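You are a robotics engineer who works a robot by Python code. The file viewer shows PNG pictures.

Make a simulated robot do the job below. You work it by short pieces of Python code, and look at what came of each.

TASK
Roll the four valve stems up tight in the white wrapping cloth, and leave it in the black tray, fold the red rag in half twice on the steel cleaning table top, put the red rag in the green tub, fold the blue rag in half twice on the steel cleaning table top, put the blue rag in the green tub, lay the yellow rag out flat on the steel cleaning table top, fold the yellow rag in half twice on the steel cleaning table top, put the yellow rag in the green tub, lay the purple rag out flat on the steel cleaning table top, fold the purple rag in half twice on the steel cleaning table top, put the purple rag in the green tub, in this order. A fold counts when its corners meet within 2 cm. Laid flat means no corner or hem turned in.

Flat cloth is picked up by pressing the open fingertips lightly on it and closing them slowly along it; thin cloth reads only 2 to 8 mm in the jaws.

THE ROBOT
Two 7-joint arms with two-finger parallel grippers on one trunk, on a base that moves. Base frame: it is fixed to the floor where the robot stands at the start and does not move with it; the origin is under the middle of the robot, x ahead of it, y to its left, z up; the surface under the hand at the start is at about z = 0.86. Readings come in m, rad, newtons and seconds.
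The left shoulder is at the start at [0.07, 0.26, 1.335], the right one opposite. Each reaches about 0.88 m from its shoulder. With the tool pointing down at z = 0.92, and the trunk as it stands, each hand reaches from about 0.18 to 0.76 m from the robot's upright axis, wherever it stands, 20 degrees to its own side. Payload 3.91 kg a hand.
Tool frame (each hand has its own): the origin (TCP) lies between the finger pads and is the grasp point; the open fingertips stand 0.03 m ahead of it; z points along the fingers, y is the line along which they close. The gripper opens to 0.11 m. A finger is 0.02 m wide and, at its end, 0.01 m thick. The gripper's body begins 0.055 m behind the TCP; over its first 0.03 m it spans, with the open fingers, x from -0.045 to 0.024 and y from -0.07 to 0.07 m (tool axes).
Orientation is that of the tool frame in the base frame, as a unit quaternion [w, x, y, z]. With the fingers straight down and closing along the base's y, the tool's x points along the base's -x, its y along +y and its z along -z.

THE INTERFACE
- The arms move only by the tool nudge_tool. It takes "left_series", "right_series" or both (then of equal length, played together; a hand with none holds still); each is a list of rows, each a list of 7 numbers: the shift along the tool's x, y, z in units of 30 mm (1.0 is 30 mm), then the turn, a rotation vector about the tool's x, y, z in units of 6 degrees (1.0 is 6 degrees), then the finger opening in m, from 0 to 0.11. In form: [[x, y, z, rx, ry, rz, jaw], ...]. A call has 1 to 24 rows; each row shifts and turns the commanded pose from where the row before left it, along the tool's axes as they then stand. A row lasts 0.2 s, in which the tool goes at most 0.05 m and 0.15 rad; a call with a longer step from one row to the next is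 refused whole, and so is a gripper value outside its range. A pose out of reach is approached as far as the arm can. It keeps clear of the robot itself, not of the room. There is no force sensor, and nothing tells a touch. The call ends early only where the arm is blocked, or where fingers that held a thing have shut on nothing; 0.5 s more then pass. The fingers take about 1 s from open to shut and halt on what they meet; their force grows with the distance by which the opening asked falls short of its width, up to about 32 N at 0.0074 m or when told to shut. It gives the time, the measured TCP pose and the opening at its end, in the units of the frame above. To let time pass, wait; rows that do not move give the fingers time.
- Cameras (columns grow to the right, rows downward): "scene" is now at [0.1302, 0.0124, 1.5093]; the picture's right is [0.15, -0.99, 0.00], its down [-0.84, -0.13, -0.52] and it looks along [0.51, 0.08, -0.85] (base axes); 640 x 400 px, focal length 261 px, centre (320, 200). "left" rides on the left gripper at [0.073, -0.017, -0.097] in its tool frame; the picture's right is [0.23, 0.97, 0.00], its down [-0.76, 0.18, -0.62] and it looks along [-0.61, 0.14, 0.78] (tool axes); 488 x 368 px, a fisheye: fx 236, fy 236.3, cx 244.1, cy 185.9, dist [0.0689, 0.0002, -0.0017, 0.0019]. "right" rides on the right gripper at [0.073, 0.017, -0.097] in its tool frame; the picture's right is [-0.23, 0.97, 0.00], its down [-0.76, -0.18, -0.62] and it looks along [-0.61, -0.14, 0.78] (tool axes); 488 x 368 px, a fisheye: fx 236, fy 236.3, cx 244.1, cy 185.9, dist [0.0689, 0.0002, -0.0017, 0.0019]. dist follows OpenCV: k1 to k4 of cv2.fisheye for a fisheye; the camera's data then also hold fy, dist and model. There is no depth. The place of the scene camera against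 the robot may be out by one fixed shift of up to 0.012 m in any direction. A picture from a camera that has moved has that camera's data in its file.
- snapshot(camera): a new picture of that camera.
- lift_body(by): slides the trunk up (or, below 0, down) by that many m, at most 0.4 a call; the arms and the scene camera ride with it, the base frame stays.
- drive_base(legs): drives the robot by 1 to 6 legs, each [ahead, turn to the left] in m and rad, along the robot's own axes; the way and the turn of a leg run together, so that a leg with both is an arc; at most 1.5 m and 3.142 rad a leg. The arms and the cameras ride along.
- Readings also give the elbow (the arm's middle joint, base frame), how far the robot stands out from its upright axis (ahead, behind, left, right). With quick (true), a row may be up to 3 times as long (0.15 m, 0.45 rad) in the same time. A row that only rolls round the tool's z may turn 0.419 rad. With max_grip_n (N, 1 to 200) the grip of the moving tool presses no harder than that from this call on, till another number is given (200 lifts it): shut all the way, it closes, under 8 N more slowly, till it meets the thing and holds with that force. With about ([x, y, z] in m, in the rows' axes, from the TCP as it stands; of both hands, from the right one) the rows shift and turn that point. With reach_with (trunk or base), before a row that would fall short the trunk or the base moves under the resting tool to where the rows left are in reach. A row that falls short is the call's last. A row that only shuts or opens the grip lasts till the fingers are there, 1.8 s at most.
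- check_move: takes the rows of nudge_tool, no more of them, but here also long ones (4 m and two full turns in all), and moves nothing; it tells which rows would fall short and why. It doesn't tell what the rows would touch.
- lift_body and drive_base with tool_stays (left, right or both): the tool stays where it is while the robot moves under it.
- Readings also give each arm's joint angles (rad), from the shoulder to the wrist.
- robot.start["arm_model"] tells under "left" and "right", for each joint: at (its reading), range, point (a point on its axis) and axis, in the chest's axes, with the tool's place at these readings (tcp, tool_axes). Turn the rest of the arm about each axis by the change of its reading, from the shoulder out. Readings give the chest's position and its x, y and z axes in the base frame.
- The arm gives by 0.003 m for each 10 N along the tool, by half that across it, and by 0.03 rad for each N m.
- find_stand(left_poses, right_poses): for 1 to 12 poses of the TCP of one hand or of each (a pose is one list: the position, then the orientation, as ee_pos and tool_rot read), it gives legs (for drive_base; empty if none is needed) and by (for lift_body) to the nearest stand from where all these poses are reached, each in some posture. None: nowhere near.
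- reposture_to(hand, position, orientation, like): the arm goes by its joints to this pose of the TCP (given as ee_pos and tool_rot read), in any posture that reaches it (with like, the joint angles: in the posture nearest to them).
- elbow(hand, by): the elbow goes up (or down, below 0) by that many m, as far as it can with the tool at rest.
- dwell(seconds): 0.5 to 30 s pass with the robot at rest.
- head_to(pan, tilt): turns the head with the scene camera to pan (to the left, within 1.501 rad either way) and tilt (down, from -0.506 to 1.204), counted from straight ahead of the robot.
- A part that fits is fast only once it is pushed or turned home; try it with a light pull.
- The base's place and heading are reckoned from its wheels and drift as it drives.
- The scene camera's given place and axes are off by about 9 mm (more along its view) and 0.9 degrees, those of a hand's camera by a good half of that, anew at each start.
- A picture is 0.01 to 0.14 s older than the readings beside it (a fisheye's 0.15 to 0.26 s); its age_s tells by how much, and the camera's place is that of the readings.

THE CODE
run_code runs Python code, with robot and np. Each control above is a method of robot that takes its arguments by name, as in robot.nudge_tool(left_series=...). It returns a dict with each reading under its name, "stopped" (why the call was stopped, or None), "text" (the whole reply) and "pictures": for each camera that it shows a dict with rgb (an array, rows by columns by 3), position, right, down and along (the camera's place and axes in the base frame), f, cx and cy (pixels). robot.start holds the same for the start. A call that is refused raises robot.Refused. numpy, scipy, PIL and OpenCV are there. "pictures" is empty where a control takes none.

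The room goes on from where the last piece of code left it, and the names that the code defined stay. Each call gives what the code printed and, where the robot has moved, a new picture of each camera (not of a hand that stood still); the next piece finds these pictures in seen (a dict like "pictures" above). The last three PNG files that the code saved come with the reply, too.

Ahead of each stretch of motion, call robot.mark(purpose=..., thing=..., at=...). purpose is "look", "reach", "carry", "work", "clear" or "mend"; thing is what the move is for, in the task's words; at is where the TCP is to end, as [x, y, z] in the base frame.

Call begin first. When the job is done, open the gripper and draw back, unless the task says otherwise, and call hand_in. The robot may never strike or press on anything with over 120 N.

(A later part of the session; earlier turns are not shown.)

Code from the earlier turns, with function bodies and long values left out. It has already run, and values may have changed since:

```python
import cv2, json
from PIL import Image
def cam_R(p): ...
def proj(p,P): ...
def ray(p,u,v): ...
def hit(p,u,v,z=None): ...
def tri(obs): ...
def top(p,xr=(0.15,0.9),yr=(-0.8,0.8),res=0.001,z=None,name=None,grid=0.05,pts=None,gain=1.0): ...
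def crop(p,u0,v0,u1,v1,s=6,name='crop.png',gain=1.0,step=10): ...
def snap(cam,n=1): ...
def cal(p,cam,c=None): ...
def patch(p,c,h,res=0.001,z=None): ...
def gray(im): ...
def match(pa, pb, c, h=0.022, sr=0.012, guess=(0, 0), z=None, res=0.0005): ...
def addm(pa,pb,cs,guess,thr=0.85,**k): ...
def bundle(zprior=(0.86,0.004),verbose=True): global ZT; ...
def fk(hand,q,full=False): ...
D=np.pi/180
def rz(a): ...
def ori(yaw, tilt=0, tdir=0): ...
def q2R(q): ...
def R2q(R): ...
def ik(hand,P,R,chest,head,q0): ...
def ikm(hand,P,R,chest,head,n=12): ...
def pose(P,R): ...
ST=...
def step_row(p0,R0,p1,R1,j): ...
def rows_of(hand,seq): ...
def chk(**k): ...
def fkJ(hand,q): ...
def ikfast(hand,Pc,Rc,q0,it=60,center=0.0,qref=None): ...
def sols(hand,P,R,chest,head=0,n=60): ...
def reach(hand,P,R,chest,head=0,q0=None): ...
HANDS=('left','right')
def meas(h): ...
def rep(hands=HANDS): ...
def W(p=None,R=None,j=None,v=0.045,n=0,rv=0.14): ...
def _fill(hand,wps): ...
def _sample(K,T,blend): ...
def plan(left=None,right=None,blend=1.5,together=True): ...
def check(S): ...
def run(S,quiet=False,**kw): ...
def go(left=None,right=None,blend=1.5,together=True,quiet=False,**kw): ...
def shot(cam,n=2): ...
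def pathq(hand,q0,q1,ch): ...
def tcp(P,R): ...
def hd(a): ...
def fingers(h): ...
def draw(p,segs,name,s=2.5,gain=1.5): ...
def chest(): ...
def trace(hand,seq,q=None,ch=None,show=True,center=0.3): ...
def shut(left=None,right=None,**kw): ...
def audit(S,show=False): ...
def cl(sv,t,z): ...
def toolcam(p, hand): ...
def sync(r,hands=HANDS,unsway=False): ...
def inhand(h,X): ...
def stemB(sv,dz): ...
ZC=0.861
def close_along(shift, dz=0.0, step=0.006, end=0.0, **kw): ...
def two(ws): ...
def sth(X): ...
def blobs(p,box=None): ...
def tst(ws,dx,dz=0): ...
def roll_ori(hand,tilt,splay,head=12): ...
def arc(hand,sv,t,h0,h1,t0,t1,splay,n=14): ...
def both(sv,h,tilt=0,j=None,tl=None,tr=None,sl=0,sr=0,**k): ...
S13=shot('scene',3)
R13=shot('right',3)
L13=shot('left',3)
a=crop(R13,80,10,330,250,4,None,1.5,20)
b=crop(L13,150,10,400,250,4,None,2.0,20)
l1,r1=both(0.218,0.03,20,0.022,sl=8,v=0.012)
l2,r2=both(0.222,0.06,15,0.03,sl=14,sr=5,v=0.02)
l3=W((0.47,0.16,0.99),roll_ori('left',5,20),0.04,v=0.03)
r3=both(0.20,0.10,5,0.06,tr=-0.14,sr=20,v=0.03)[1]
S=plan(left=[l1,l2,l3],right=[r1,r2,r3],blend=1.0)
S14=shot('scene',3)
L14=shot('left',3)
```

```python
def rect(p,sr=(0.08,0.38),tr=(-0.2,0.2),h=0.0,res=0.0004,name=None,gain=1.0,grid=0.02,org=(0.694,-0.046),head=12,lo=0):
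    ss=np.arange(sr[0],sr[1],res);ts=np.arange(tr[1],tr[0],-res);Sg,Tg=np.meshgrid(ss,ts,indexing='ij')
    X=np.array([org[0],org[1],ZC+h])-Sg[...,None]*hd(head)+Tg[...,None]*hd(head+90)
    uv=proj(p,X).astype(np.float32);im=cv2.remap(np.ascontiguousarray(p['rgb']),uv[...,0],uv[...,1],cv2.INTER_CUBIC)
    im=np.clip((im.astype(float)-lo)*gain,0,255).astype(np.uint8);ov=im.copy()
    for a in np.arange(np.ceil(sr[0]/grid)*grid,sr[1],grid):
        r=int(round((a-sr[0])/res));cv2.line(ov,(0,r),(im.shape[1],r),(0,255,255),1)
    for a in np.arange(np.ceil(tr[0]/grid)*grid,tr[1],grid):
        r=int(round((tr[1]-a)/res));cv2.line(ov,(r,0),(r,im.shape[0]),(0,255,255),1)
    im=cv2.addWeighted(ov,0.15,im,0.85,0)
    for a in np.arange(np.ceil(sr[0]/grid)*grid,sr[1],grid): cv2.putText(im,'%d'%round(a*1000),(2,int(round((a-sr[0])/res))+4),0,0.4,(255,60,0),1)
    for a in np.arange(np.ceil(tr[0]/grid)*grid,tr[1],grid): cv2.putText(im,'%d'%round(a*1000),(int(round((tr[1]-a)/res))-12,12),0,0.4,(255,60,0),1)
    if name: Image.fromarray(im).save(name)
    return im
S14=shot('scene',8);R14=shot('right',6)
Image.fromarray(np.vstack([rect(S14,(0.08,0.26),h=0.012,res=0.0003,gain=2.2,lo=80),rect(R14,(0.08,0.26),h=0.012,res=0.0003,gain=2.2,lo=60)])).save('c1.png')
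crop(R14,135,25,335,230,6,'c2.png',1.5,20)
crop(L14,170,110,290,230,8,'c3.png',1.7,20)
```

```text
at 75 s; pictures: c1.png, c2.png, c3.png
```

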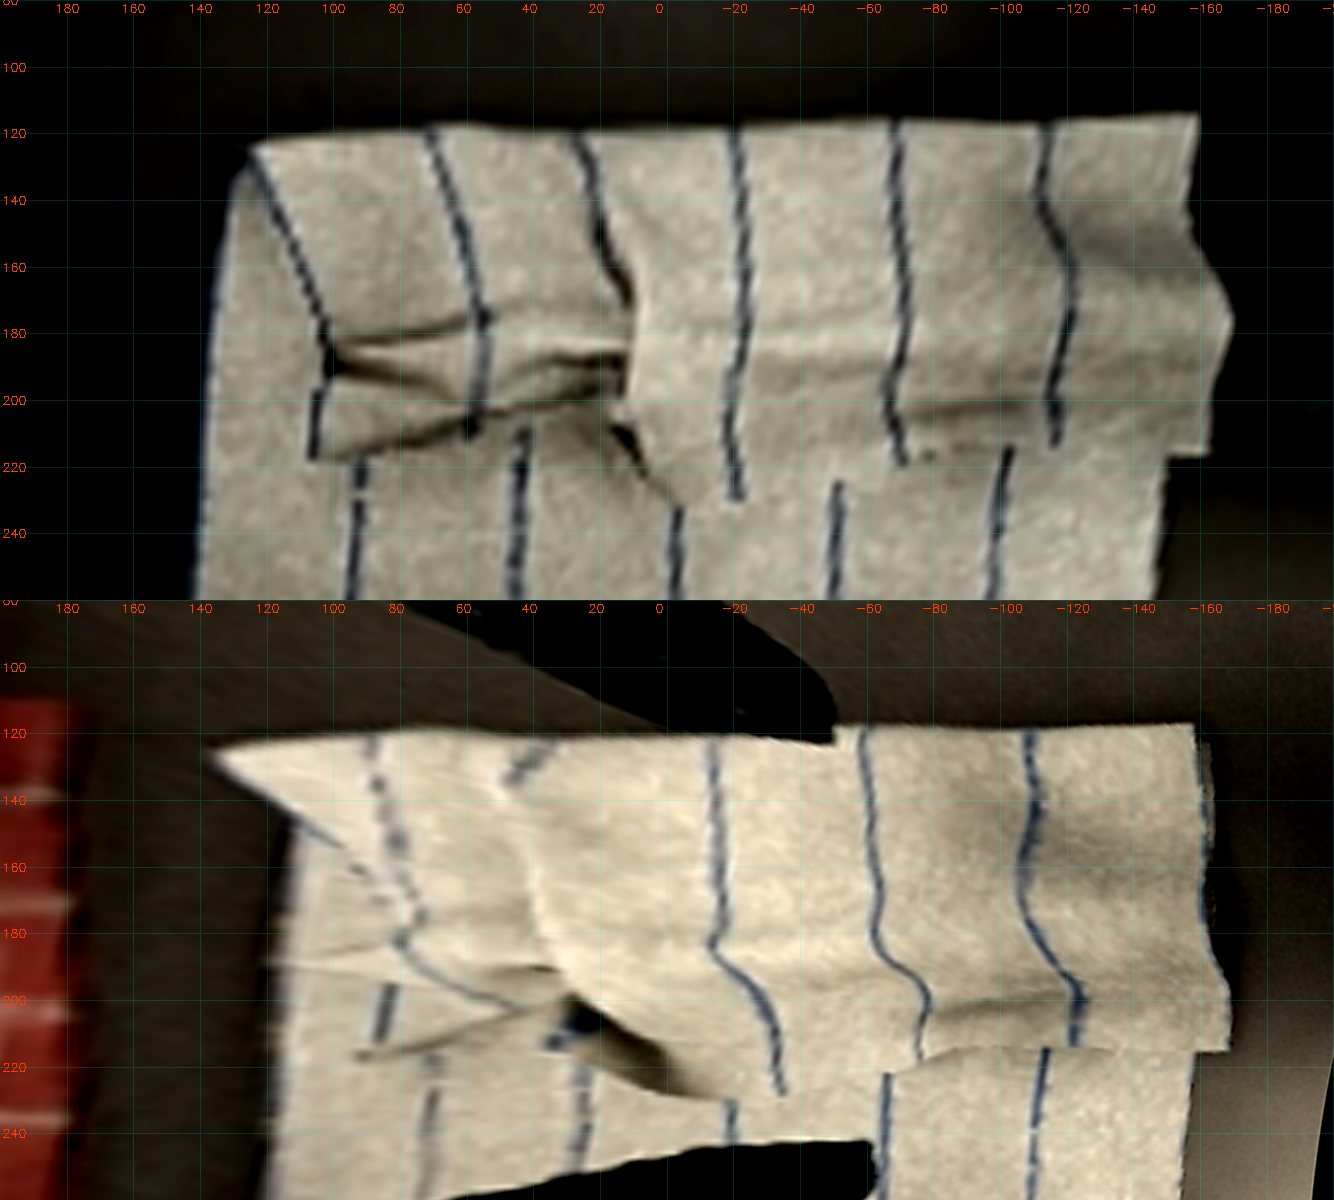

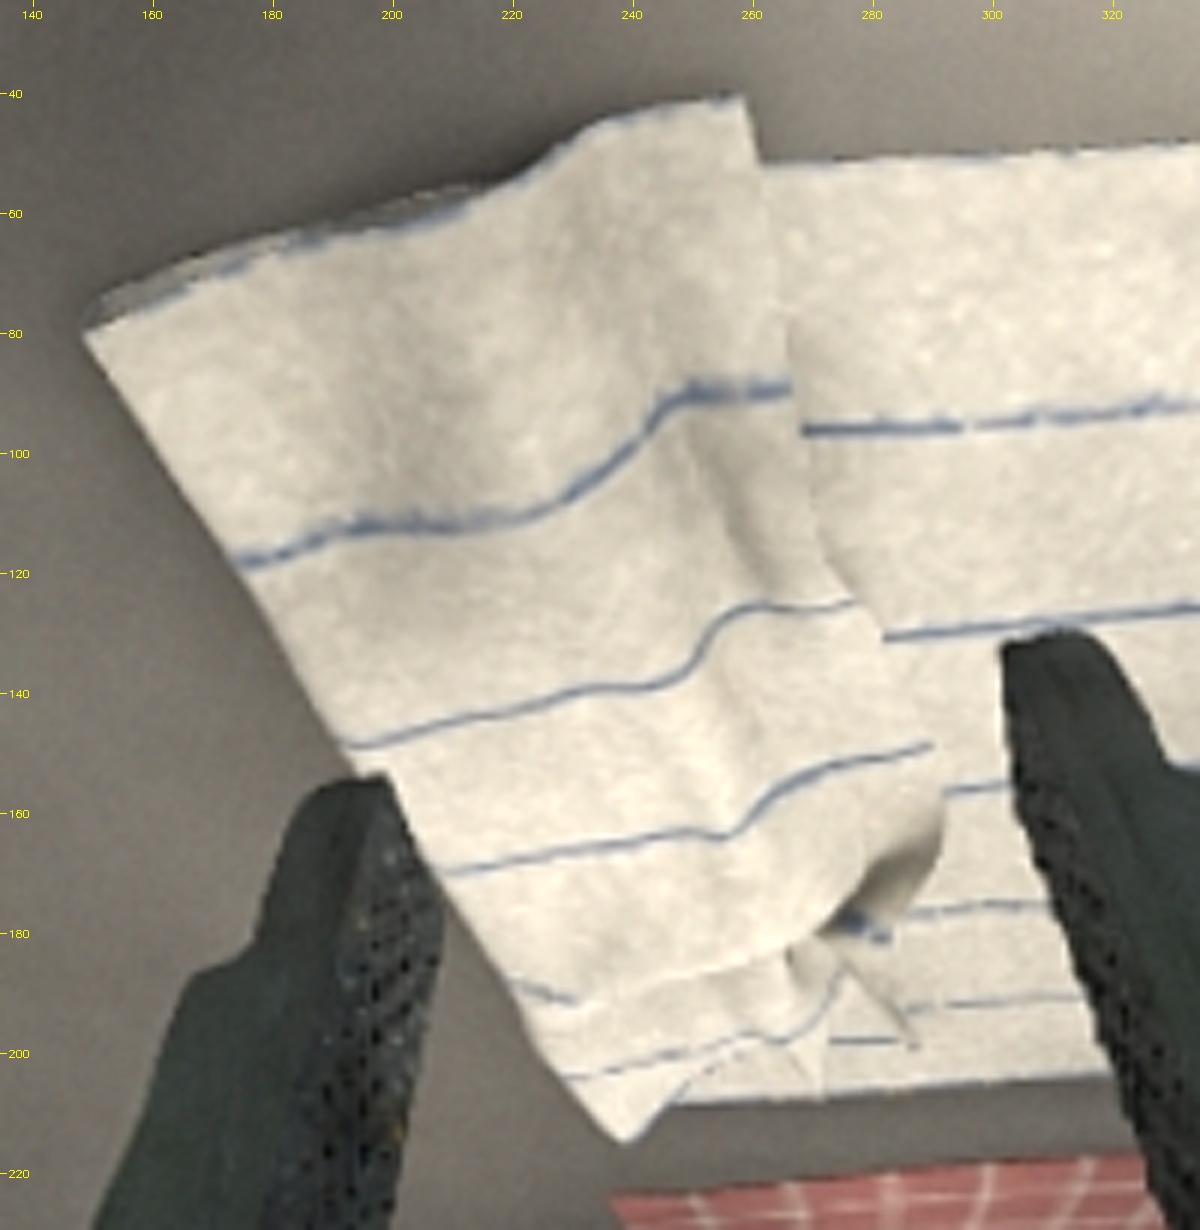

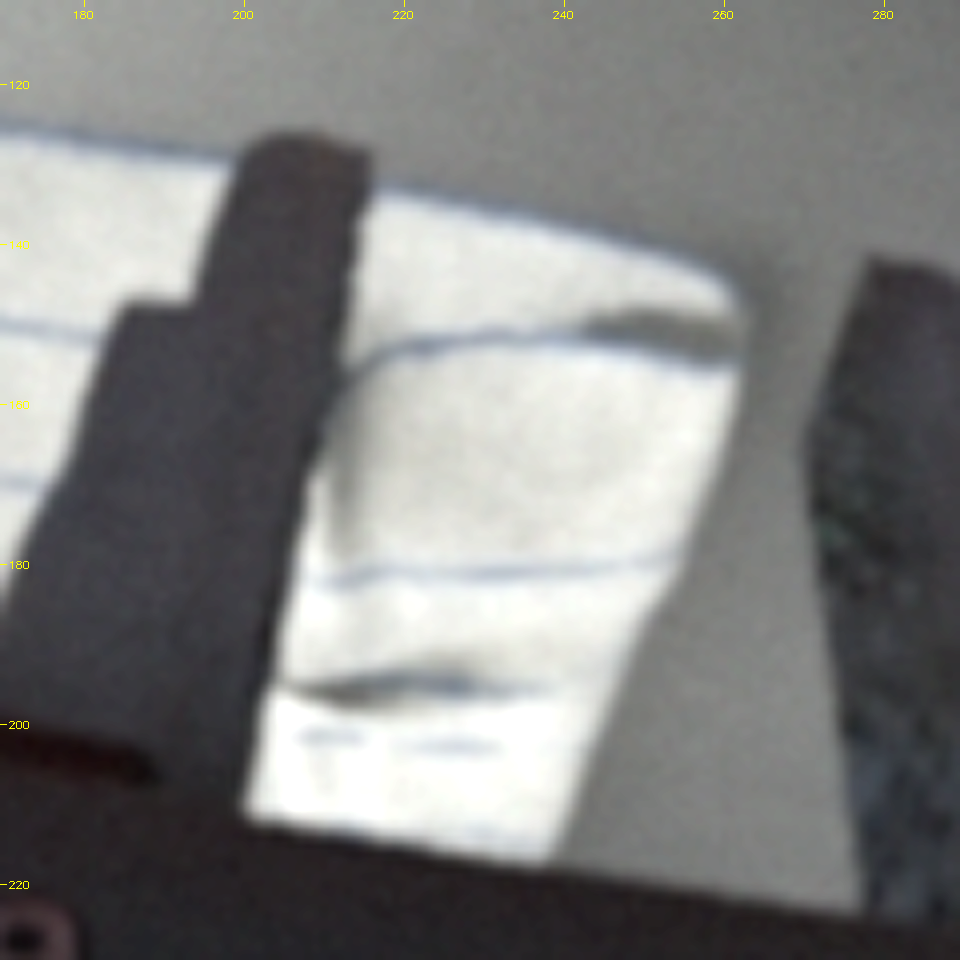

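```python
sync(ST['rd'],('right',))
SP=22;TM=-0.014
def rg(sv,h,tilt=0,j=None,t=None,sp=None,**k):
    R=roll_ori('right',tilt,SP if sp is None else sp);return W(tcp(cl(sv,TM if t is None else t,ZC+h),R),R,j,**k)
S=plan(right=[rg(0.16,0.055,0,0.098,t=TM-0.015,v=0.035),rg(0.157,0.02,0,v=0.02),rg(0.157,0.006,v=0.008)]);audit(S)
robot.mark(purpose='reach',thing='white wrapping cloth',at=list(S['right'][-1][0]))
run(S)
```

```text
right rows 9 min elbow 1.73 max step 0.09 max err 0.0000 q2min 0.49 q5min -0.98
every row is in reach
right p=[ 0.5456 -0.1037  0.8948] err_mm=[-0.1 -0.4 -0. ] rot_err=0.007 gap=0.0983 q=[ 1.38  0.44 -2.02  1.76 -0.74 -0.07  1.02]
t=77.2 stopped=None chest=[0.0963, -0.0005, 1.3352]
at 77 s; pictures: scene, right
```

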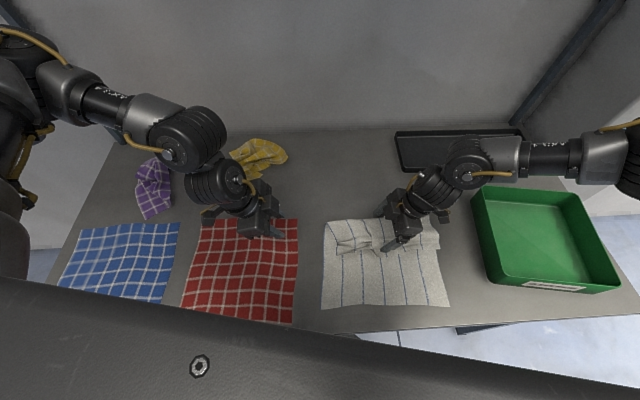

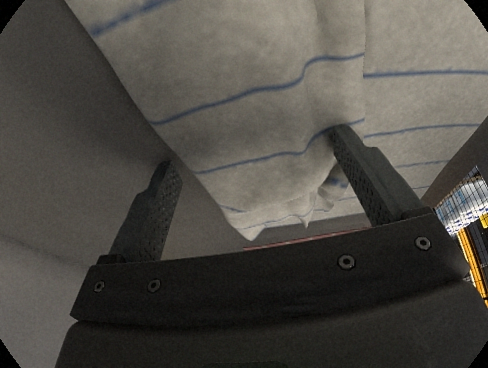

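```python
def seqR(items): return {'right':[(w['p'],w['R'],w['j']) for w in items]}
it=[rg(0.157,0.0055,0,0.088),rg(0.156,0.005,0,0.078),rg(0.155,0.005,0,0.070),rg(0.153,0.005,0,0.063),rg(0.1505,0.005,0,0.057),rg(0.148,0.005,0,0.051),rg(0.145,0.005,0,0.045),rg(0.142,0.005,0,0.039),rg(0.139,0.005,0,0.033),rg(0.137,0.005,0,0.028),rg(0.136,0.005,0,0.028)]
robot.mark(purpose='work',thing='white wrapping cloth',at=list(it[-1]['p']))
run(seqR(it),max_grip_n=16)
S15=shot('scene',3);crop(S15,300,185,460,320,9,'c2.png',1.2)
```

```text
right p=[ 0.566  -0.1     0.8937] err_mm=[-0.2 -1.  -0.1] rot_err=0.007 gap=0.0643 q=[ 1.39  0.42 -2.01  1.67 -0.75 -0.01  0.99]
t=80.1 stopped=None chest=[0.0962, -0.0004, 1.3352]
at 80 s; pictures: scene, right, c2.png
```

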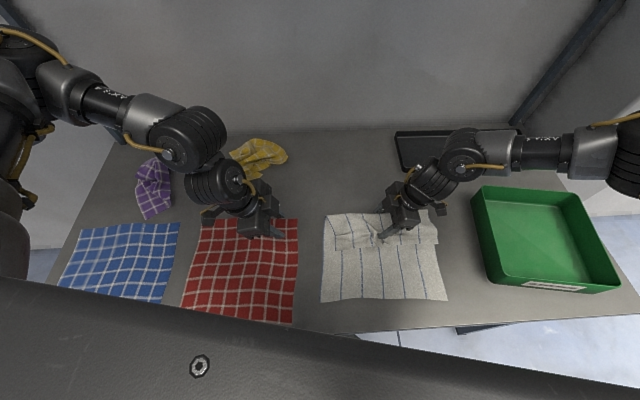

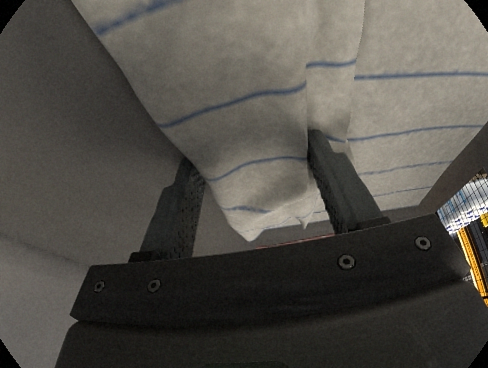

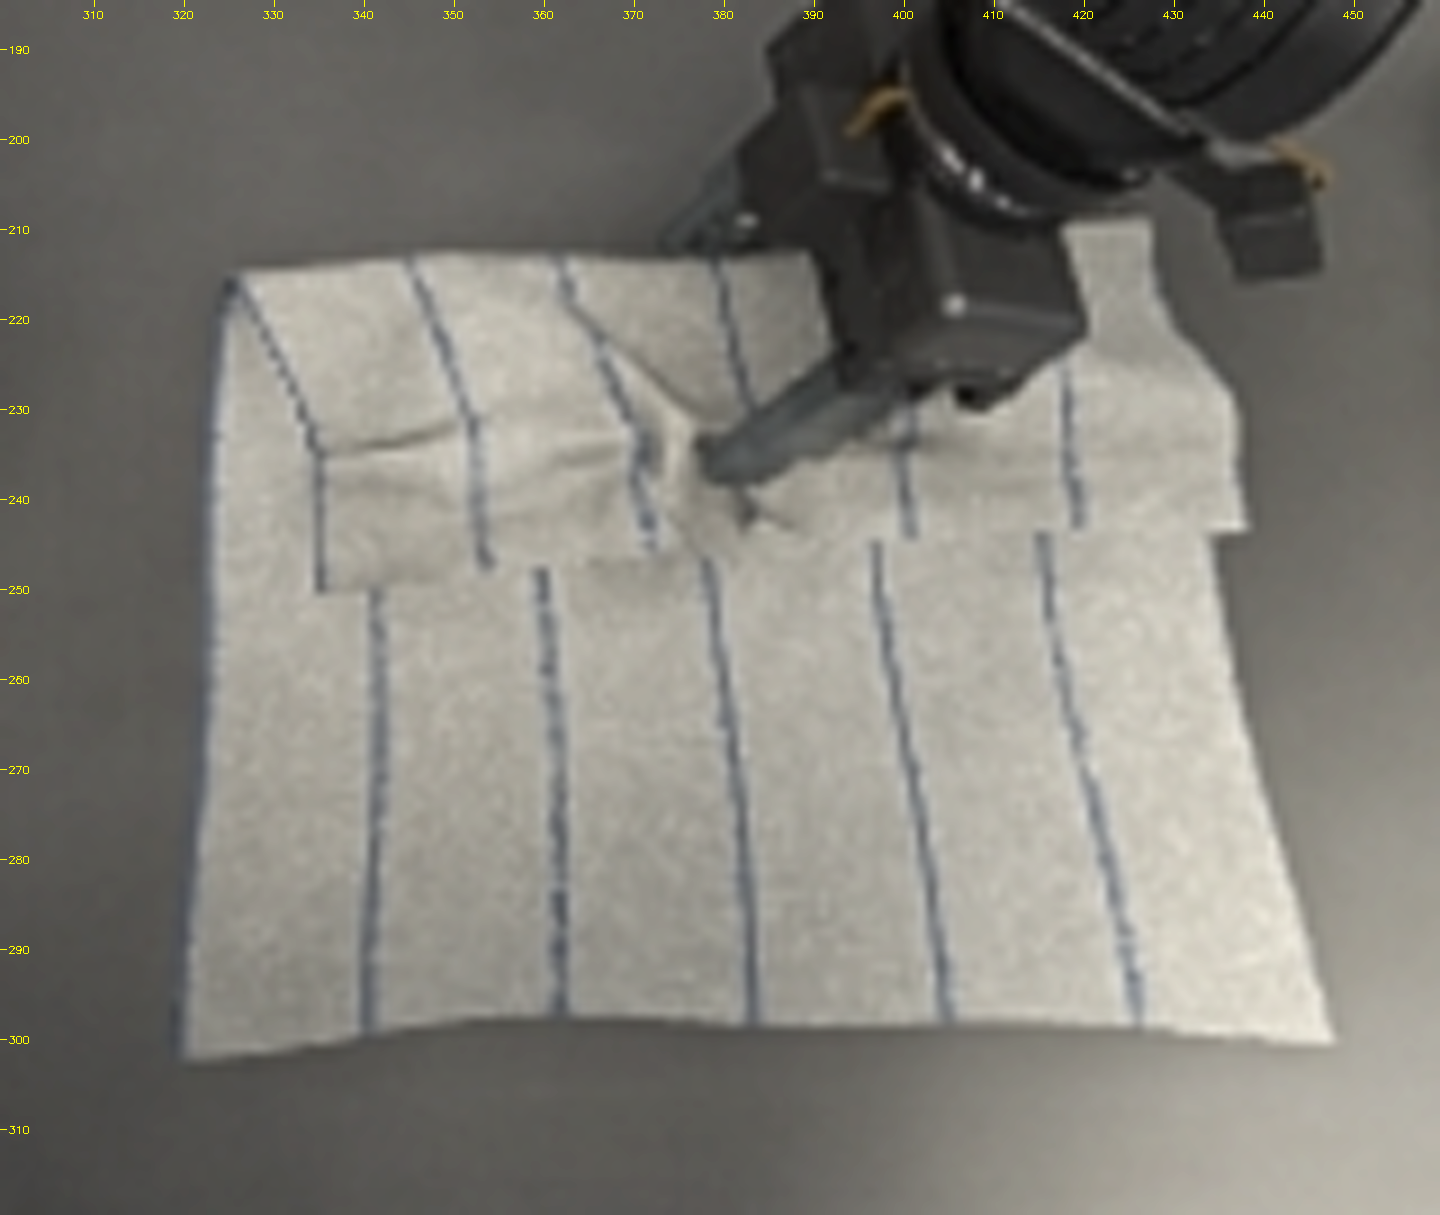

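```python
def about_near(sN,phi,gap,clear=0.001,d=0.004,hN=0.009):
    f=phi*D;a=(gap-0.012)/2
    sv=sN-a*np.cos(f)-d*np.sin(f);h=hN+a*np.sin(f)-d*np.cos(f)
    hmin=(gap/2+0.009)*abs(np.sin(f))+0.009*np.sin(SP*D)*np.cos(f)+clear
    return sv,max(h,hmin)
it=[rg(0.136,0.005,0,0.0)]+[rg(*about_near(0.162,ph,0.064),ph,0.0) for ph in(2,5,8,11,14,16)]
it.append(it[-1])
for w in it: w['j']=0.040
robot.mark(purpose='work',thing='white wrapping cloth',at=list(it[-1]['p']))
run(seqR(it),max_grip_n=5)
S16=shot('scene',3);crop(S16,300,185,460,320,9,'c2.png',1.2)
```

```text
right p=[ 0.5588 -0.1016  0.9031] err_mm=[-0.  -1.1 -0.2] rot_err=0.006 gap=0.0524 q=[ 1.36  0.51 -2.03  1.89 -0.59 -0.38  0.89]
t=82.3 stopped=None chest=[0.0963, -0.0005, 1.3342]
at 82 s; pictures: scene, right, c2.png
```

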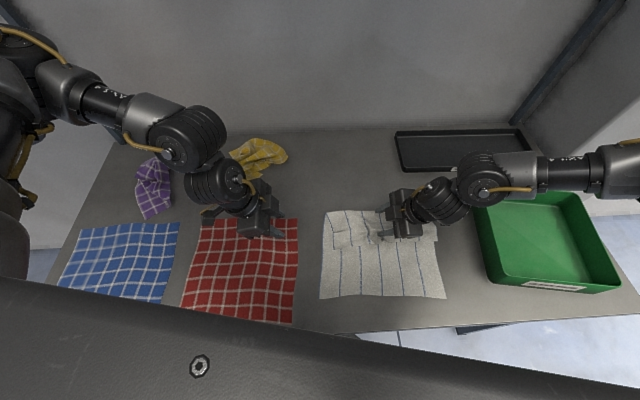

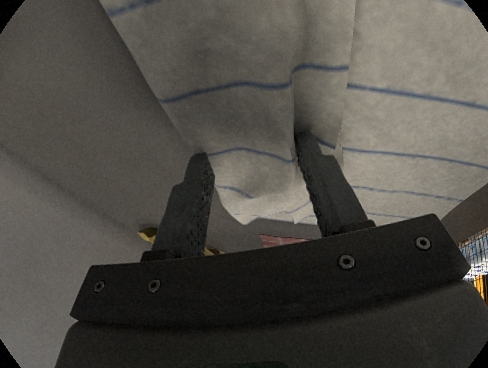

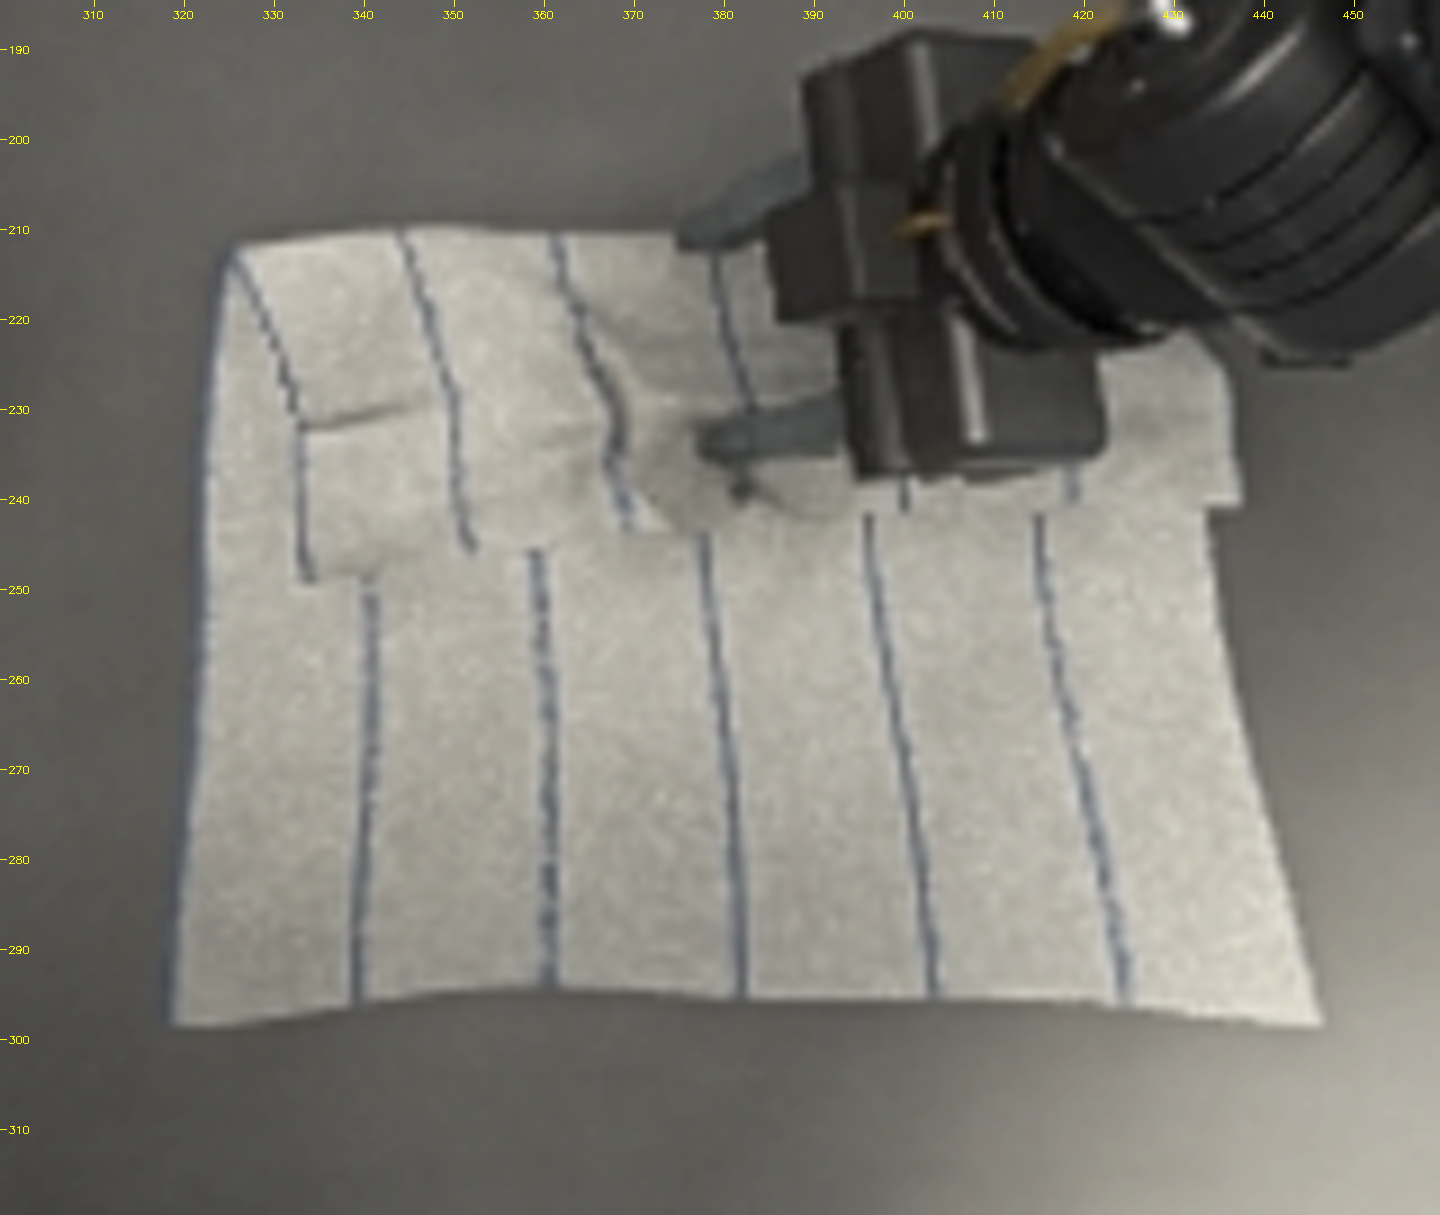

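```python
it=[rg(0.1355,0.0165,18),rg(0.136,0.017,21),rg(0.137,0.0175,24),rg(0.138,0.018,26),rg(0.138,0.018,26),rg(0.138,0.018,26)]
for w in it: w['j']=0.028
print(about_near(0.162,16,0.064),about_near(0.162,26,0.045))
robot.mark(purpose='work',thing='white wrapping cloth',at=list(it[-1]['p']))
run(seqR(it),max_grip_n=6)
S16=shot('scene',3);crop(S16,300,185,460,320,9,'c2.png',1.2)
R16=shot('right',3);L16=shot('left',3);crop(R16,120,20,380,250,5,'c1.png',1.7,20);crop(L16,170,110,290,230,8,'c3.png',1.5,20)
```

```text
(np.float64(0.13590464648233572), np.float64(0.01554198631216687)) (np.float64(0.14541641364890742), np.float64(0.01783893870665565))
STOPPED time: 83.7
left_ee_pos: [0.4706, 0.1602, 0.9889]
left_tool_rot: [0.165, 0.625, 0.759, -0.079]
left_finger_gap: 0.0388
left_joint angles: [1.522, 0.661, -1.976, 2.368, -0.925, -0.499, 1.712]
left_elbow: [0.481, 0.47, 1.307]
right_ee_pos: [0.5524, -0.1026, 0.9038]
right_tool_rot: [-0.286, 0.772, -0.568, -0.003]
right_finger_gap: 0.032
right_joint angles: [1.295, 0.572, -2.037, 1.984, -0.429, -0.595, 0.717]
right_elbow: [0.483, -0.443, 1.23]
right joints allow a turn about the tool's z of: [2.443, -3.84]
trunk travel left (down, up): [-0.844, 0.096]
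robot x, y, heading: [0.0988, -0.0008, -0.002]
stands out: [0.5, 0.28, 0.55, 0.52]
chest position: [0.0962, -0.0007, 1.3342]
chest axes: [[1.0, -0.0005, 0.0], [0.0005, 1.0, 0.0002], [0.0, -0.0002, 1.0]]
head pan, tilt: [0.154, 1.025]
stopped in row 5 (right hand): the held thing left the tool; the commanded pose is now the measured one
right p=[ 0.5524 -0.1026  0.9038] err_mm=[ 0.1 -0.7 -0.2] rot_err=0.008 gap=0.0320 q=[ 1.3   0.57 -2.04  1.98 -0.43 -0.6   0.72]
t=83.7 stopped=stopped in row 5 (right hand): the held thing left the tool; the commanded pose is now the measured one chest=[0.0962, -0.0007, 1.3342]
Traceback (most recent call last):
  File "code56", line 6, in <module>
    run(seqR(it),max_grip_n=6)
    ~~~^^^^^^^^^^^^^^^^^^^^^^^
  File "code13", line 42, in run
    print('STOPPED',r['text']);rep(tuple(S));sync(r,tuple(S));raise RuntimeError('stopped')
                                                              ^^^^^^^^^^^^^^^^^^^^^^^^^^^^^
RuntimeError: stopped
at 84 s; pictures: scene, right
```

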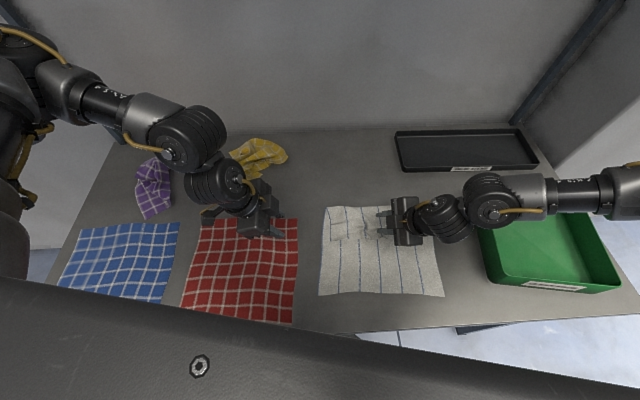

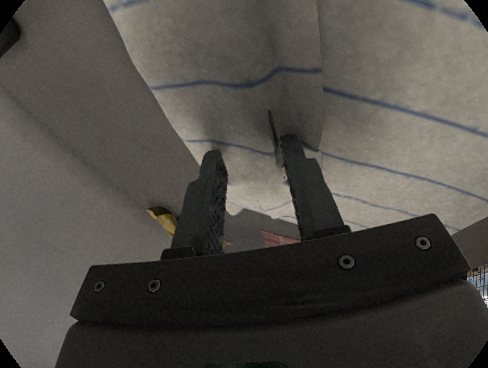

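```python
ST['jaw']['right']=0.032
S16=shot('scene',5);crop(S16,300,185,460,320,9,'c2.png',1.2)
R16=shot('right',4);L16=shot('left',4);crop(R16,80,0,380,250,5,'c1.png',1.7,20)
Image.fromarray(np.vstack([rect(S16,(0.06,0.22),h=0.012,res=0.0003,gain=2.2,lo=80),rect(R16,(0.06,0.22),h=0.012,res=0.0003,gain=2.5,lo=50)])).save('c3.png')
```

```text
at 84 s; pictures: c2.png, c1.png, c3.png
```

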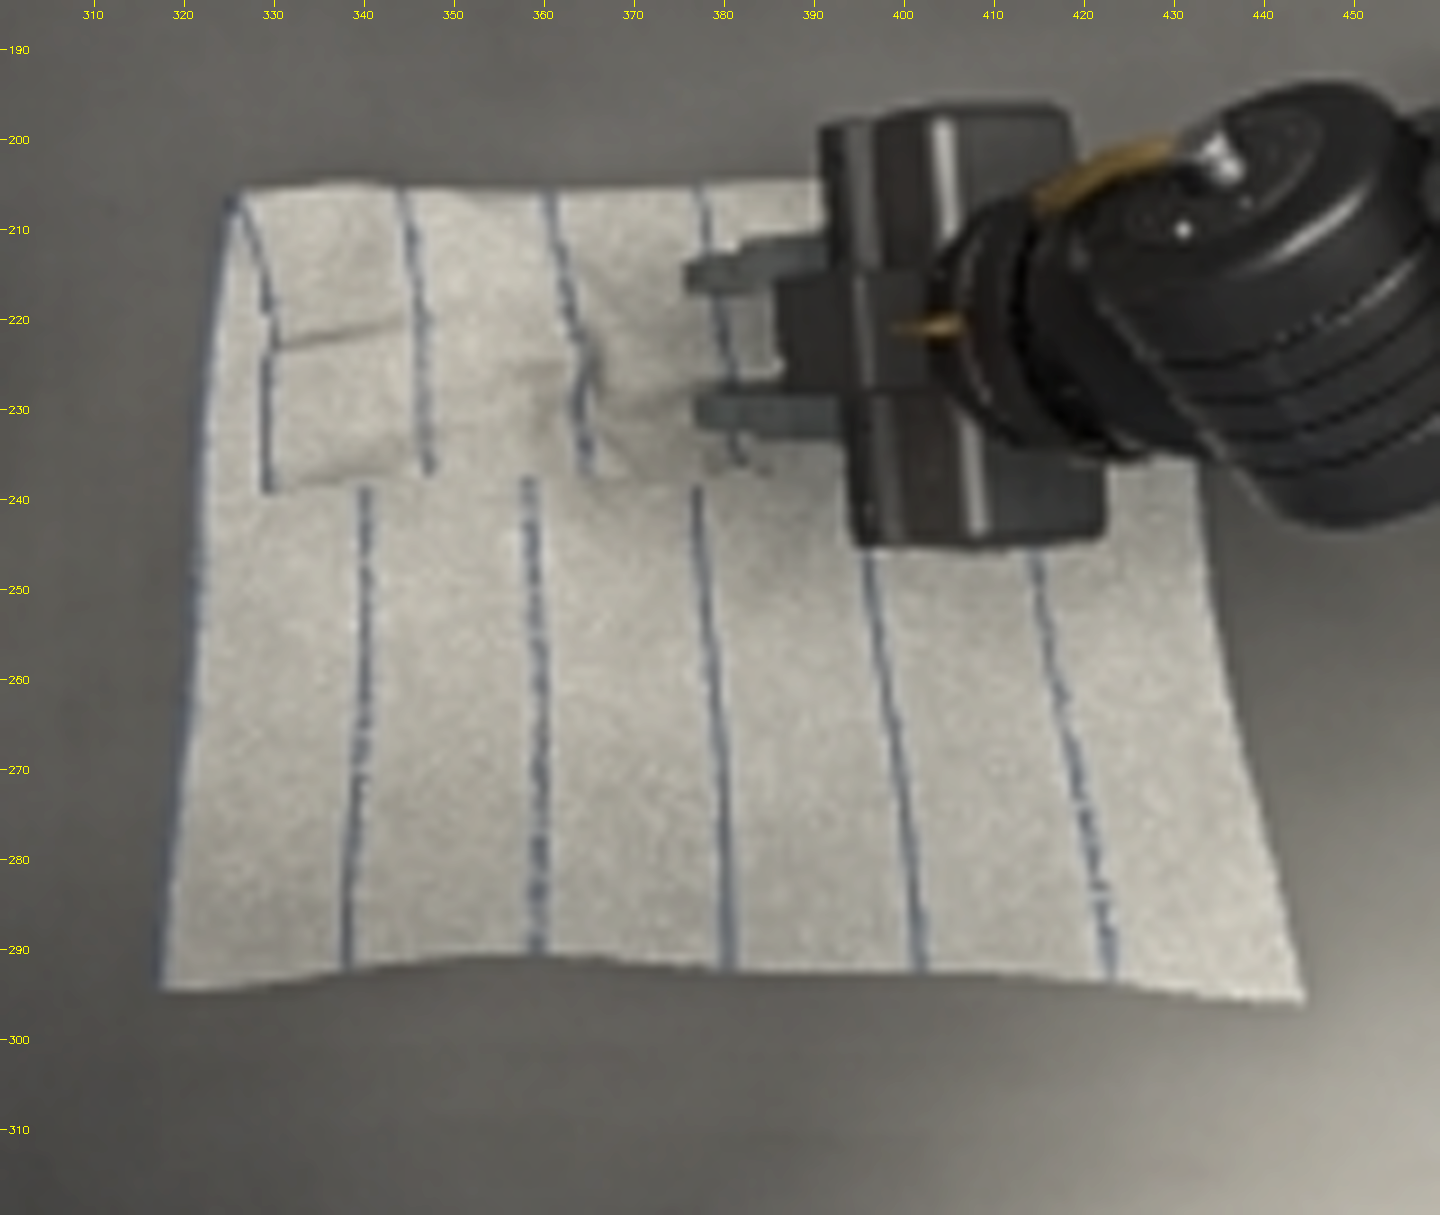

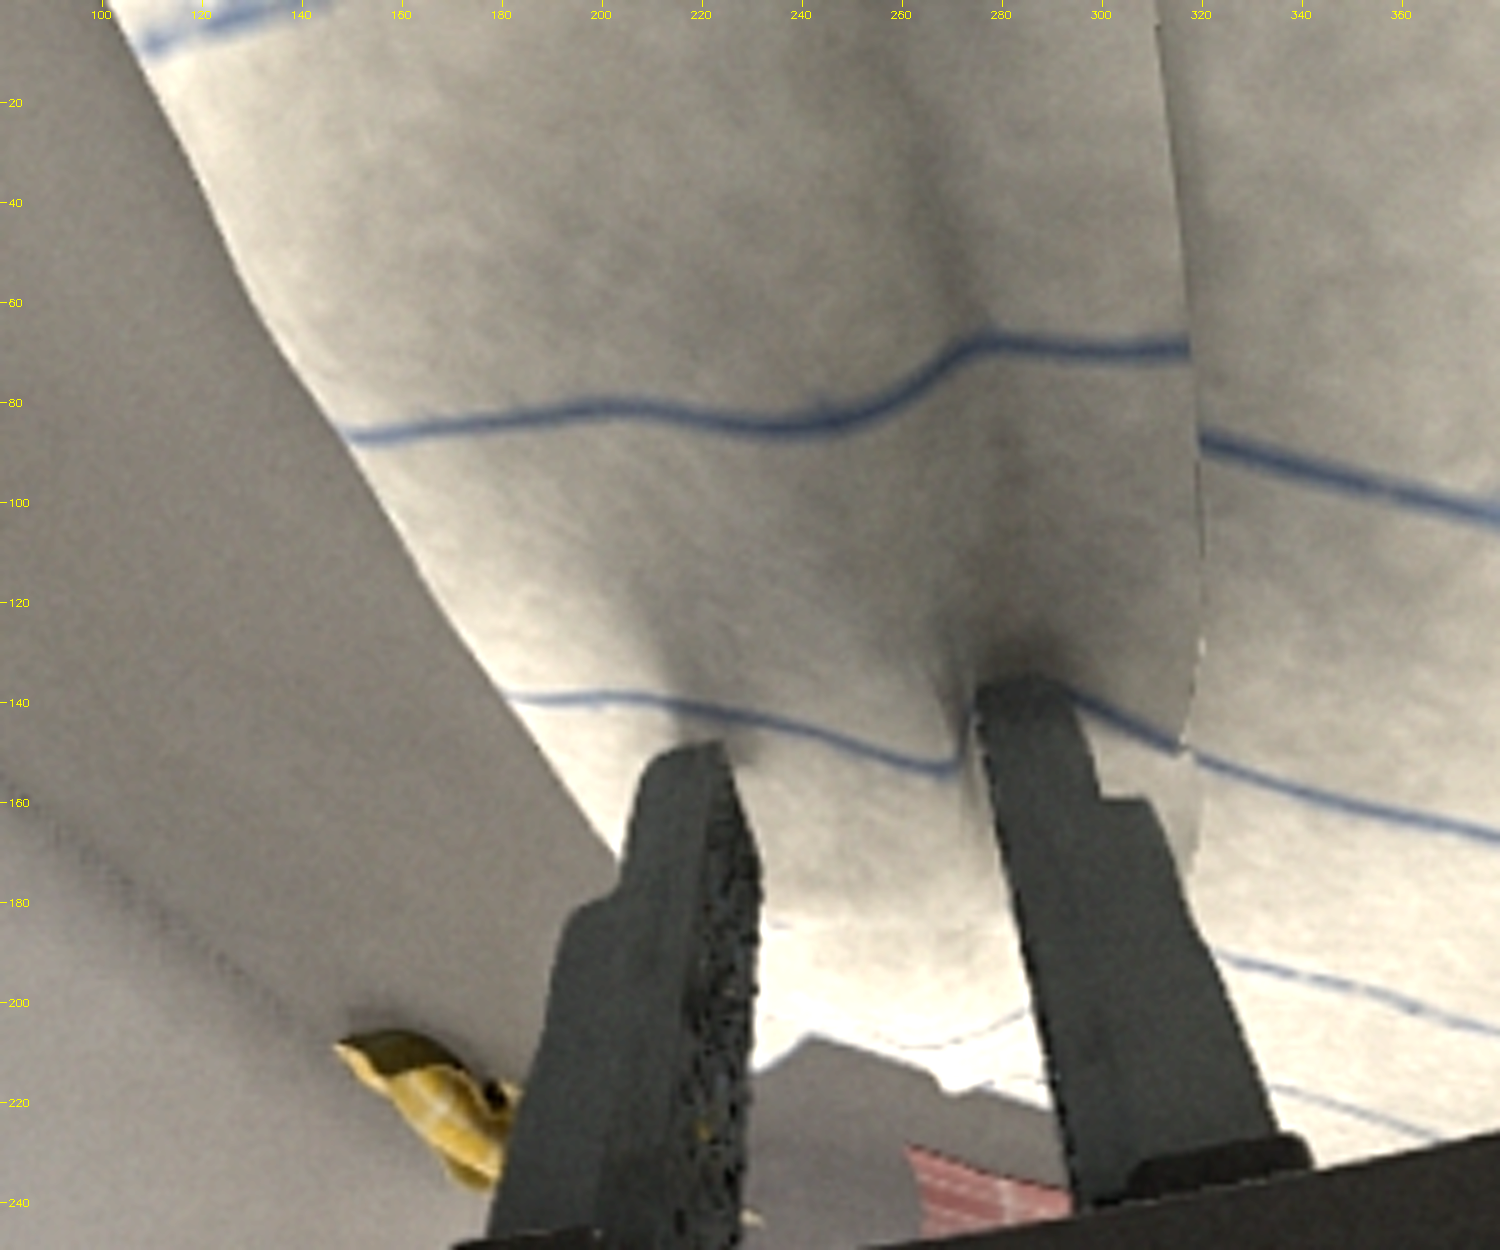

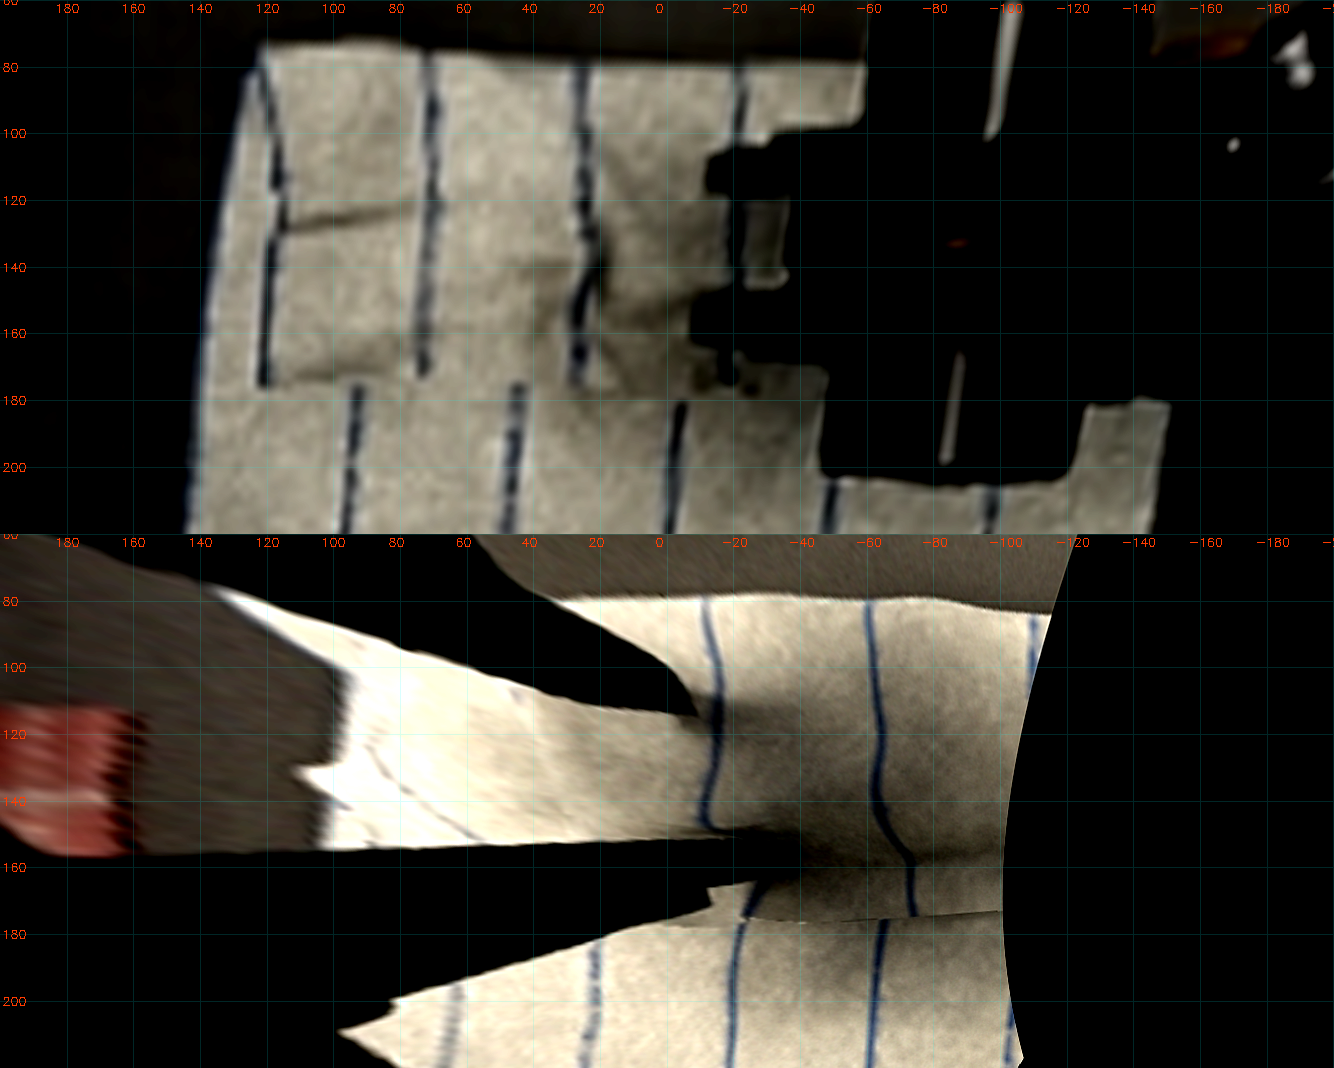

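```python
sync(ST['rd'],('right',))
S=plan(right=[rg(0.142,0.04,22,0.02,v=0.015),rg(0.133,0.04,0,0.0,sp=0,v=0.02,rv=0.12),rg(0.132,0.02,0,0.0,sp=0,v=0.012),rg(0.132,0.0145,0,0.0,sp=0,v=0.004)],blend=1.0);audit(S)
robot.mark(purpose='work',thing='white wrapping cloth',at=list(S['right'][-1][0]))
run(S,max_grip_n=200)
S17=shot('scene',3);crop(S17,300,185,460,320,9,'c2.png',1.2)
```

```text
right rows 11 min elbow 1.63 max step 0.16 max err 0.0000 q2min 0.15 q5min -1.10
every row is in reach
right p=[ 0.5684 -0.0865  0.9064] err_mm=[0.6 0.6 0.9] rot_err=0.002 gap=0.0000 q=[ 1.48  0.15 -2.06  1.64 -1.07 -0.12  1.28]
t=86.5 stopped=None chest=[0.0962, -0.0, 1.3346]
at 86 s; pictures: scene, right, c2.png
```

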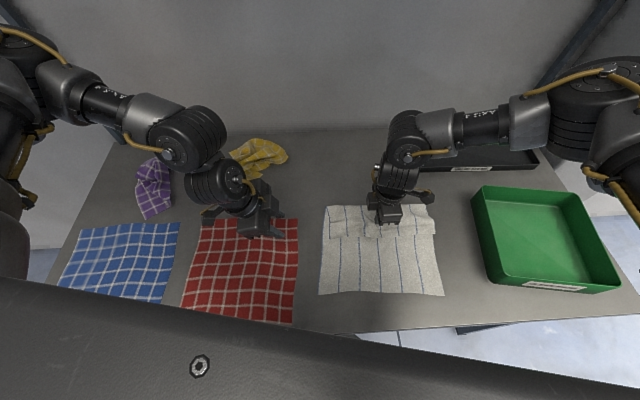

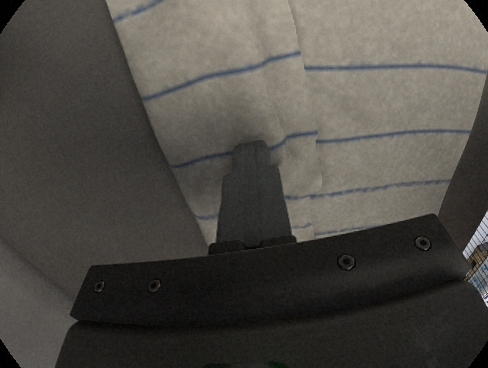

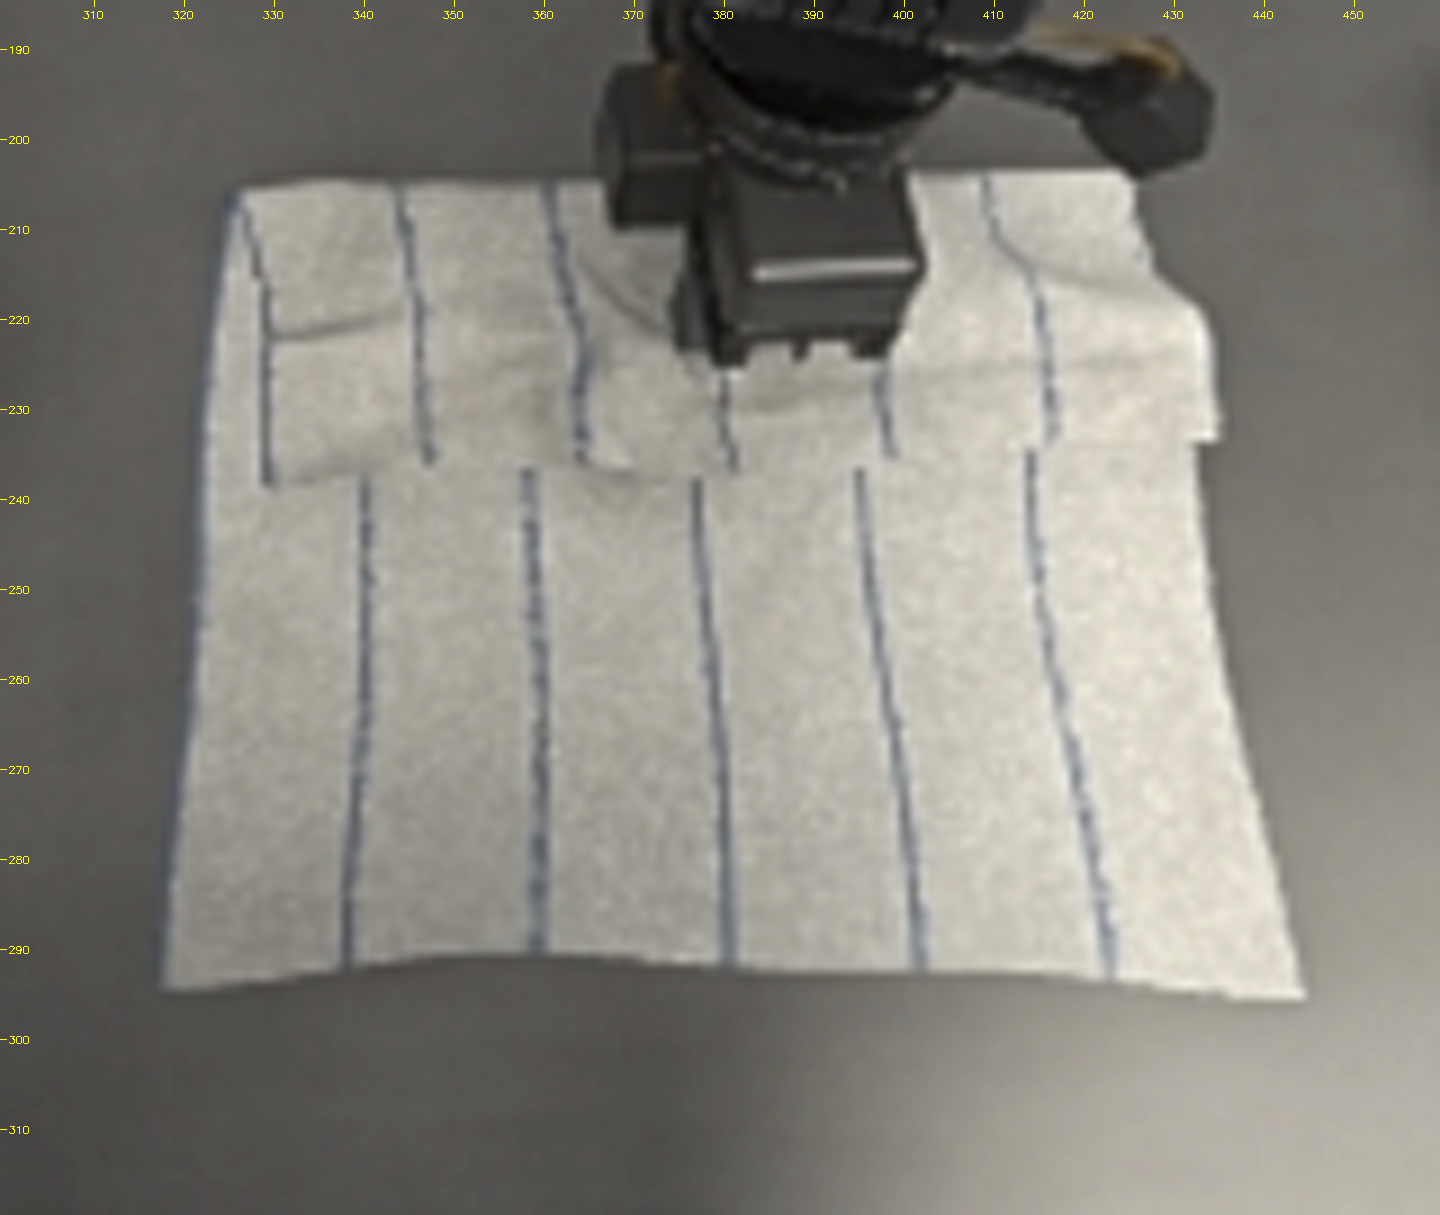

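```python
S=plan(right=[rg(0.128,0.0138,0,sp=0,v=0.004),rg(0.076,0.0138,0,sp=0,v=0.008)],blend=1.0)
robot.mark(purpose='work',thing='white wrapping cloth',at=list(S['right'][-1][0]))
run(S)
S18=shot('scene',3);crop(S18,300,170,460,305,9,'c2.png',1.2)
```

```text
right p=[ 0.6224 -0.0751  0.9068] err_mm=[-0.2  0.4  2. ] rot_err=0.002 gap=0.0000 q=[ 1.48  0.08 -2.06  1.38 -1.06  0.    1.12]
t=88.6 stopped=None chest=[0.0954, -0.0003, 1.3346]
at 89 s; pictures: scene, right, c2.png
```

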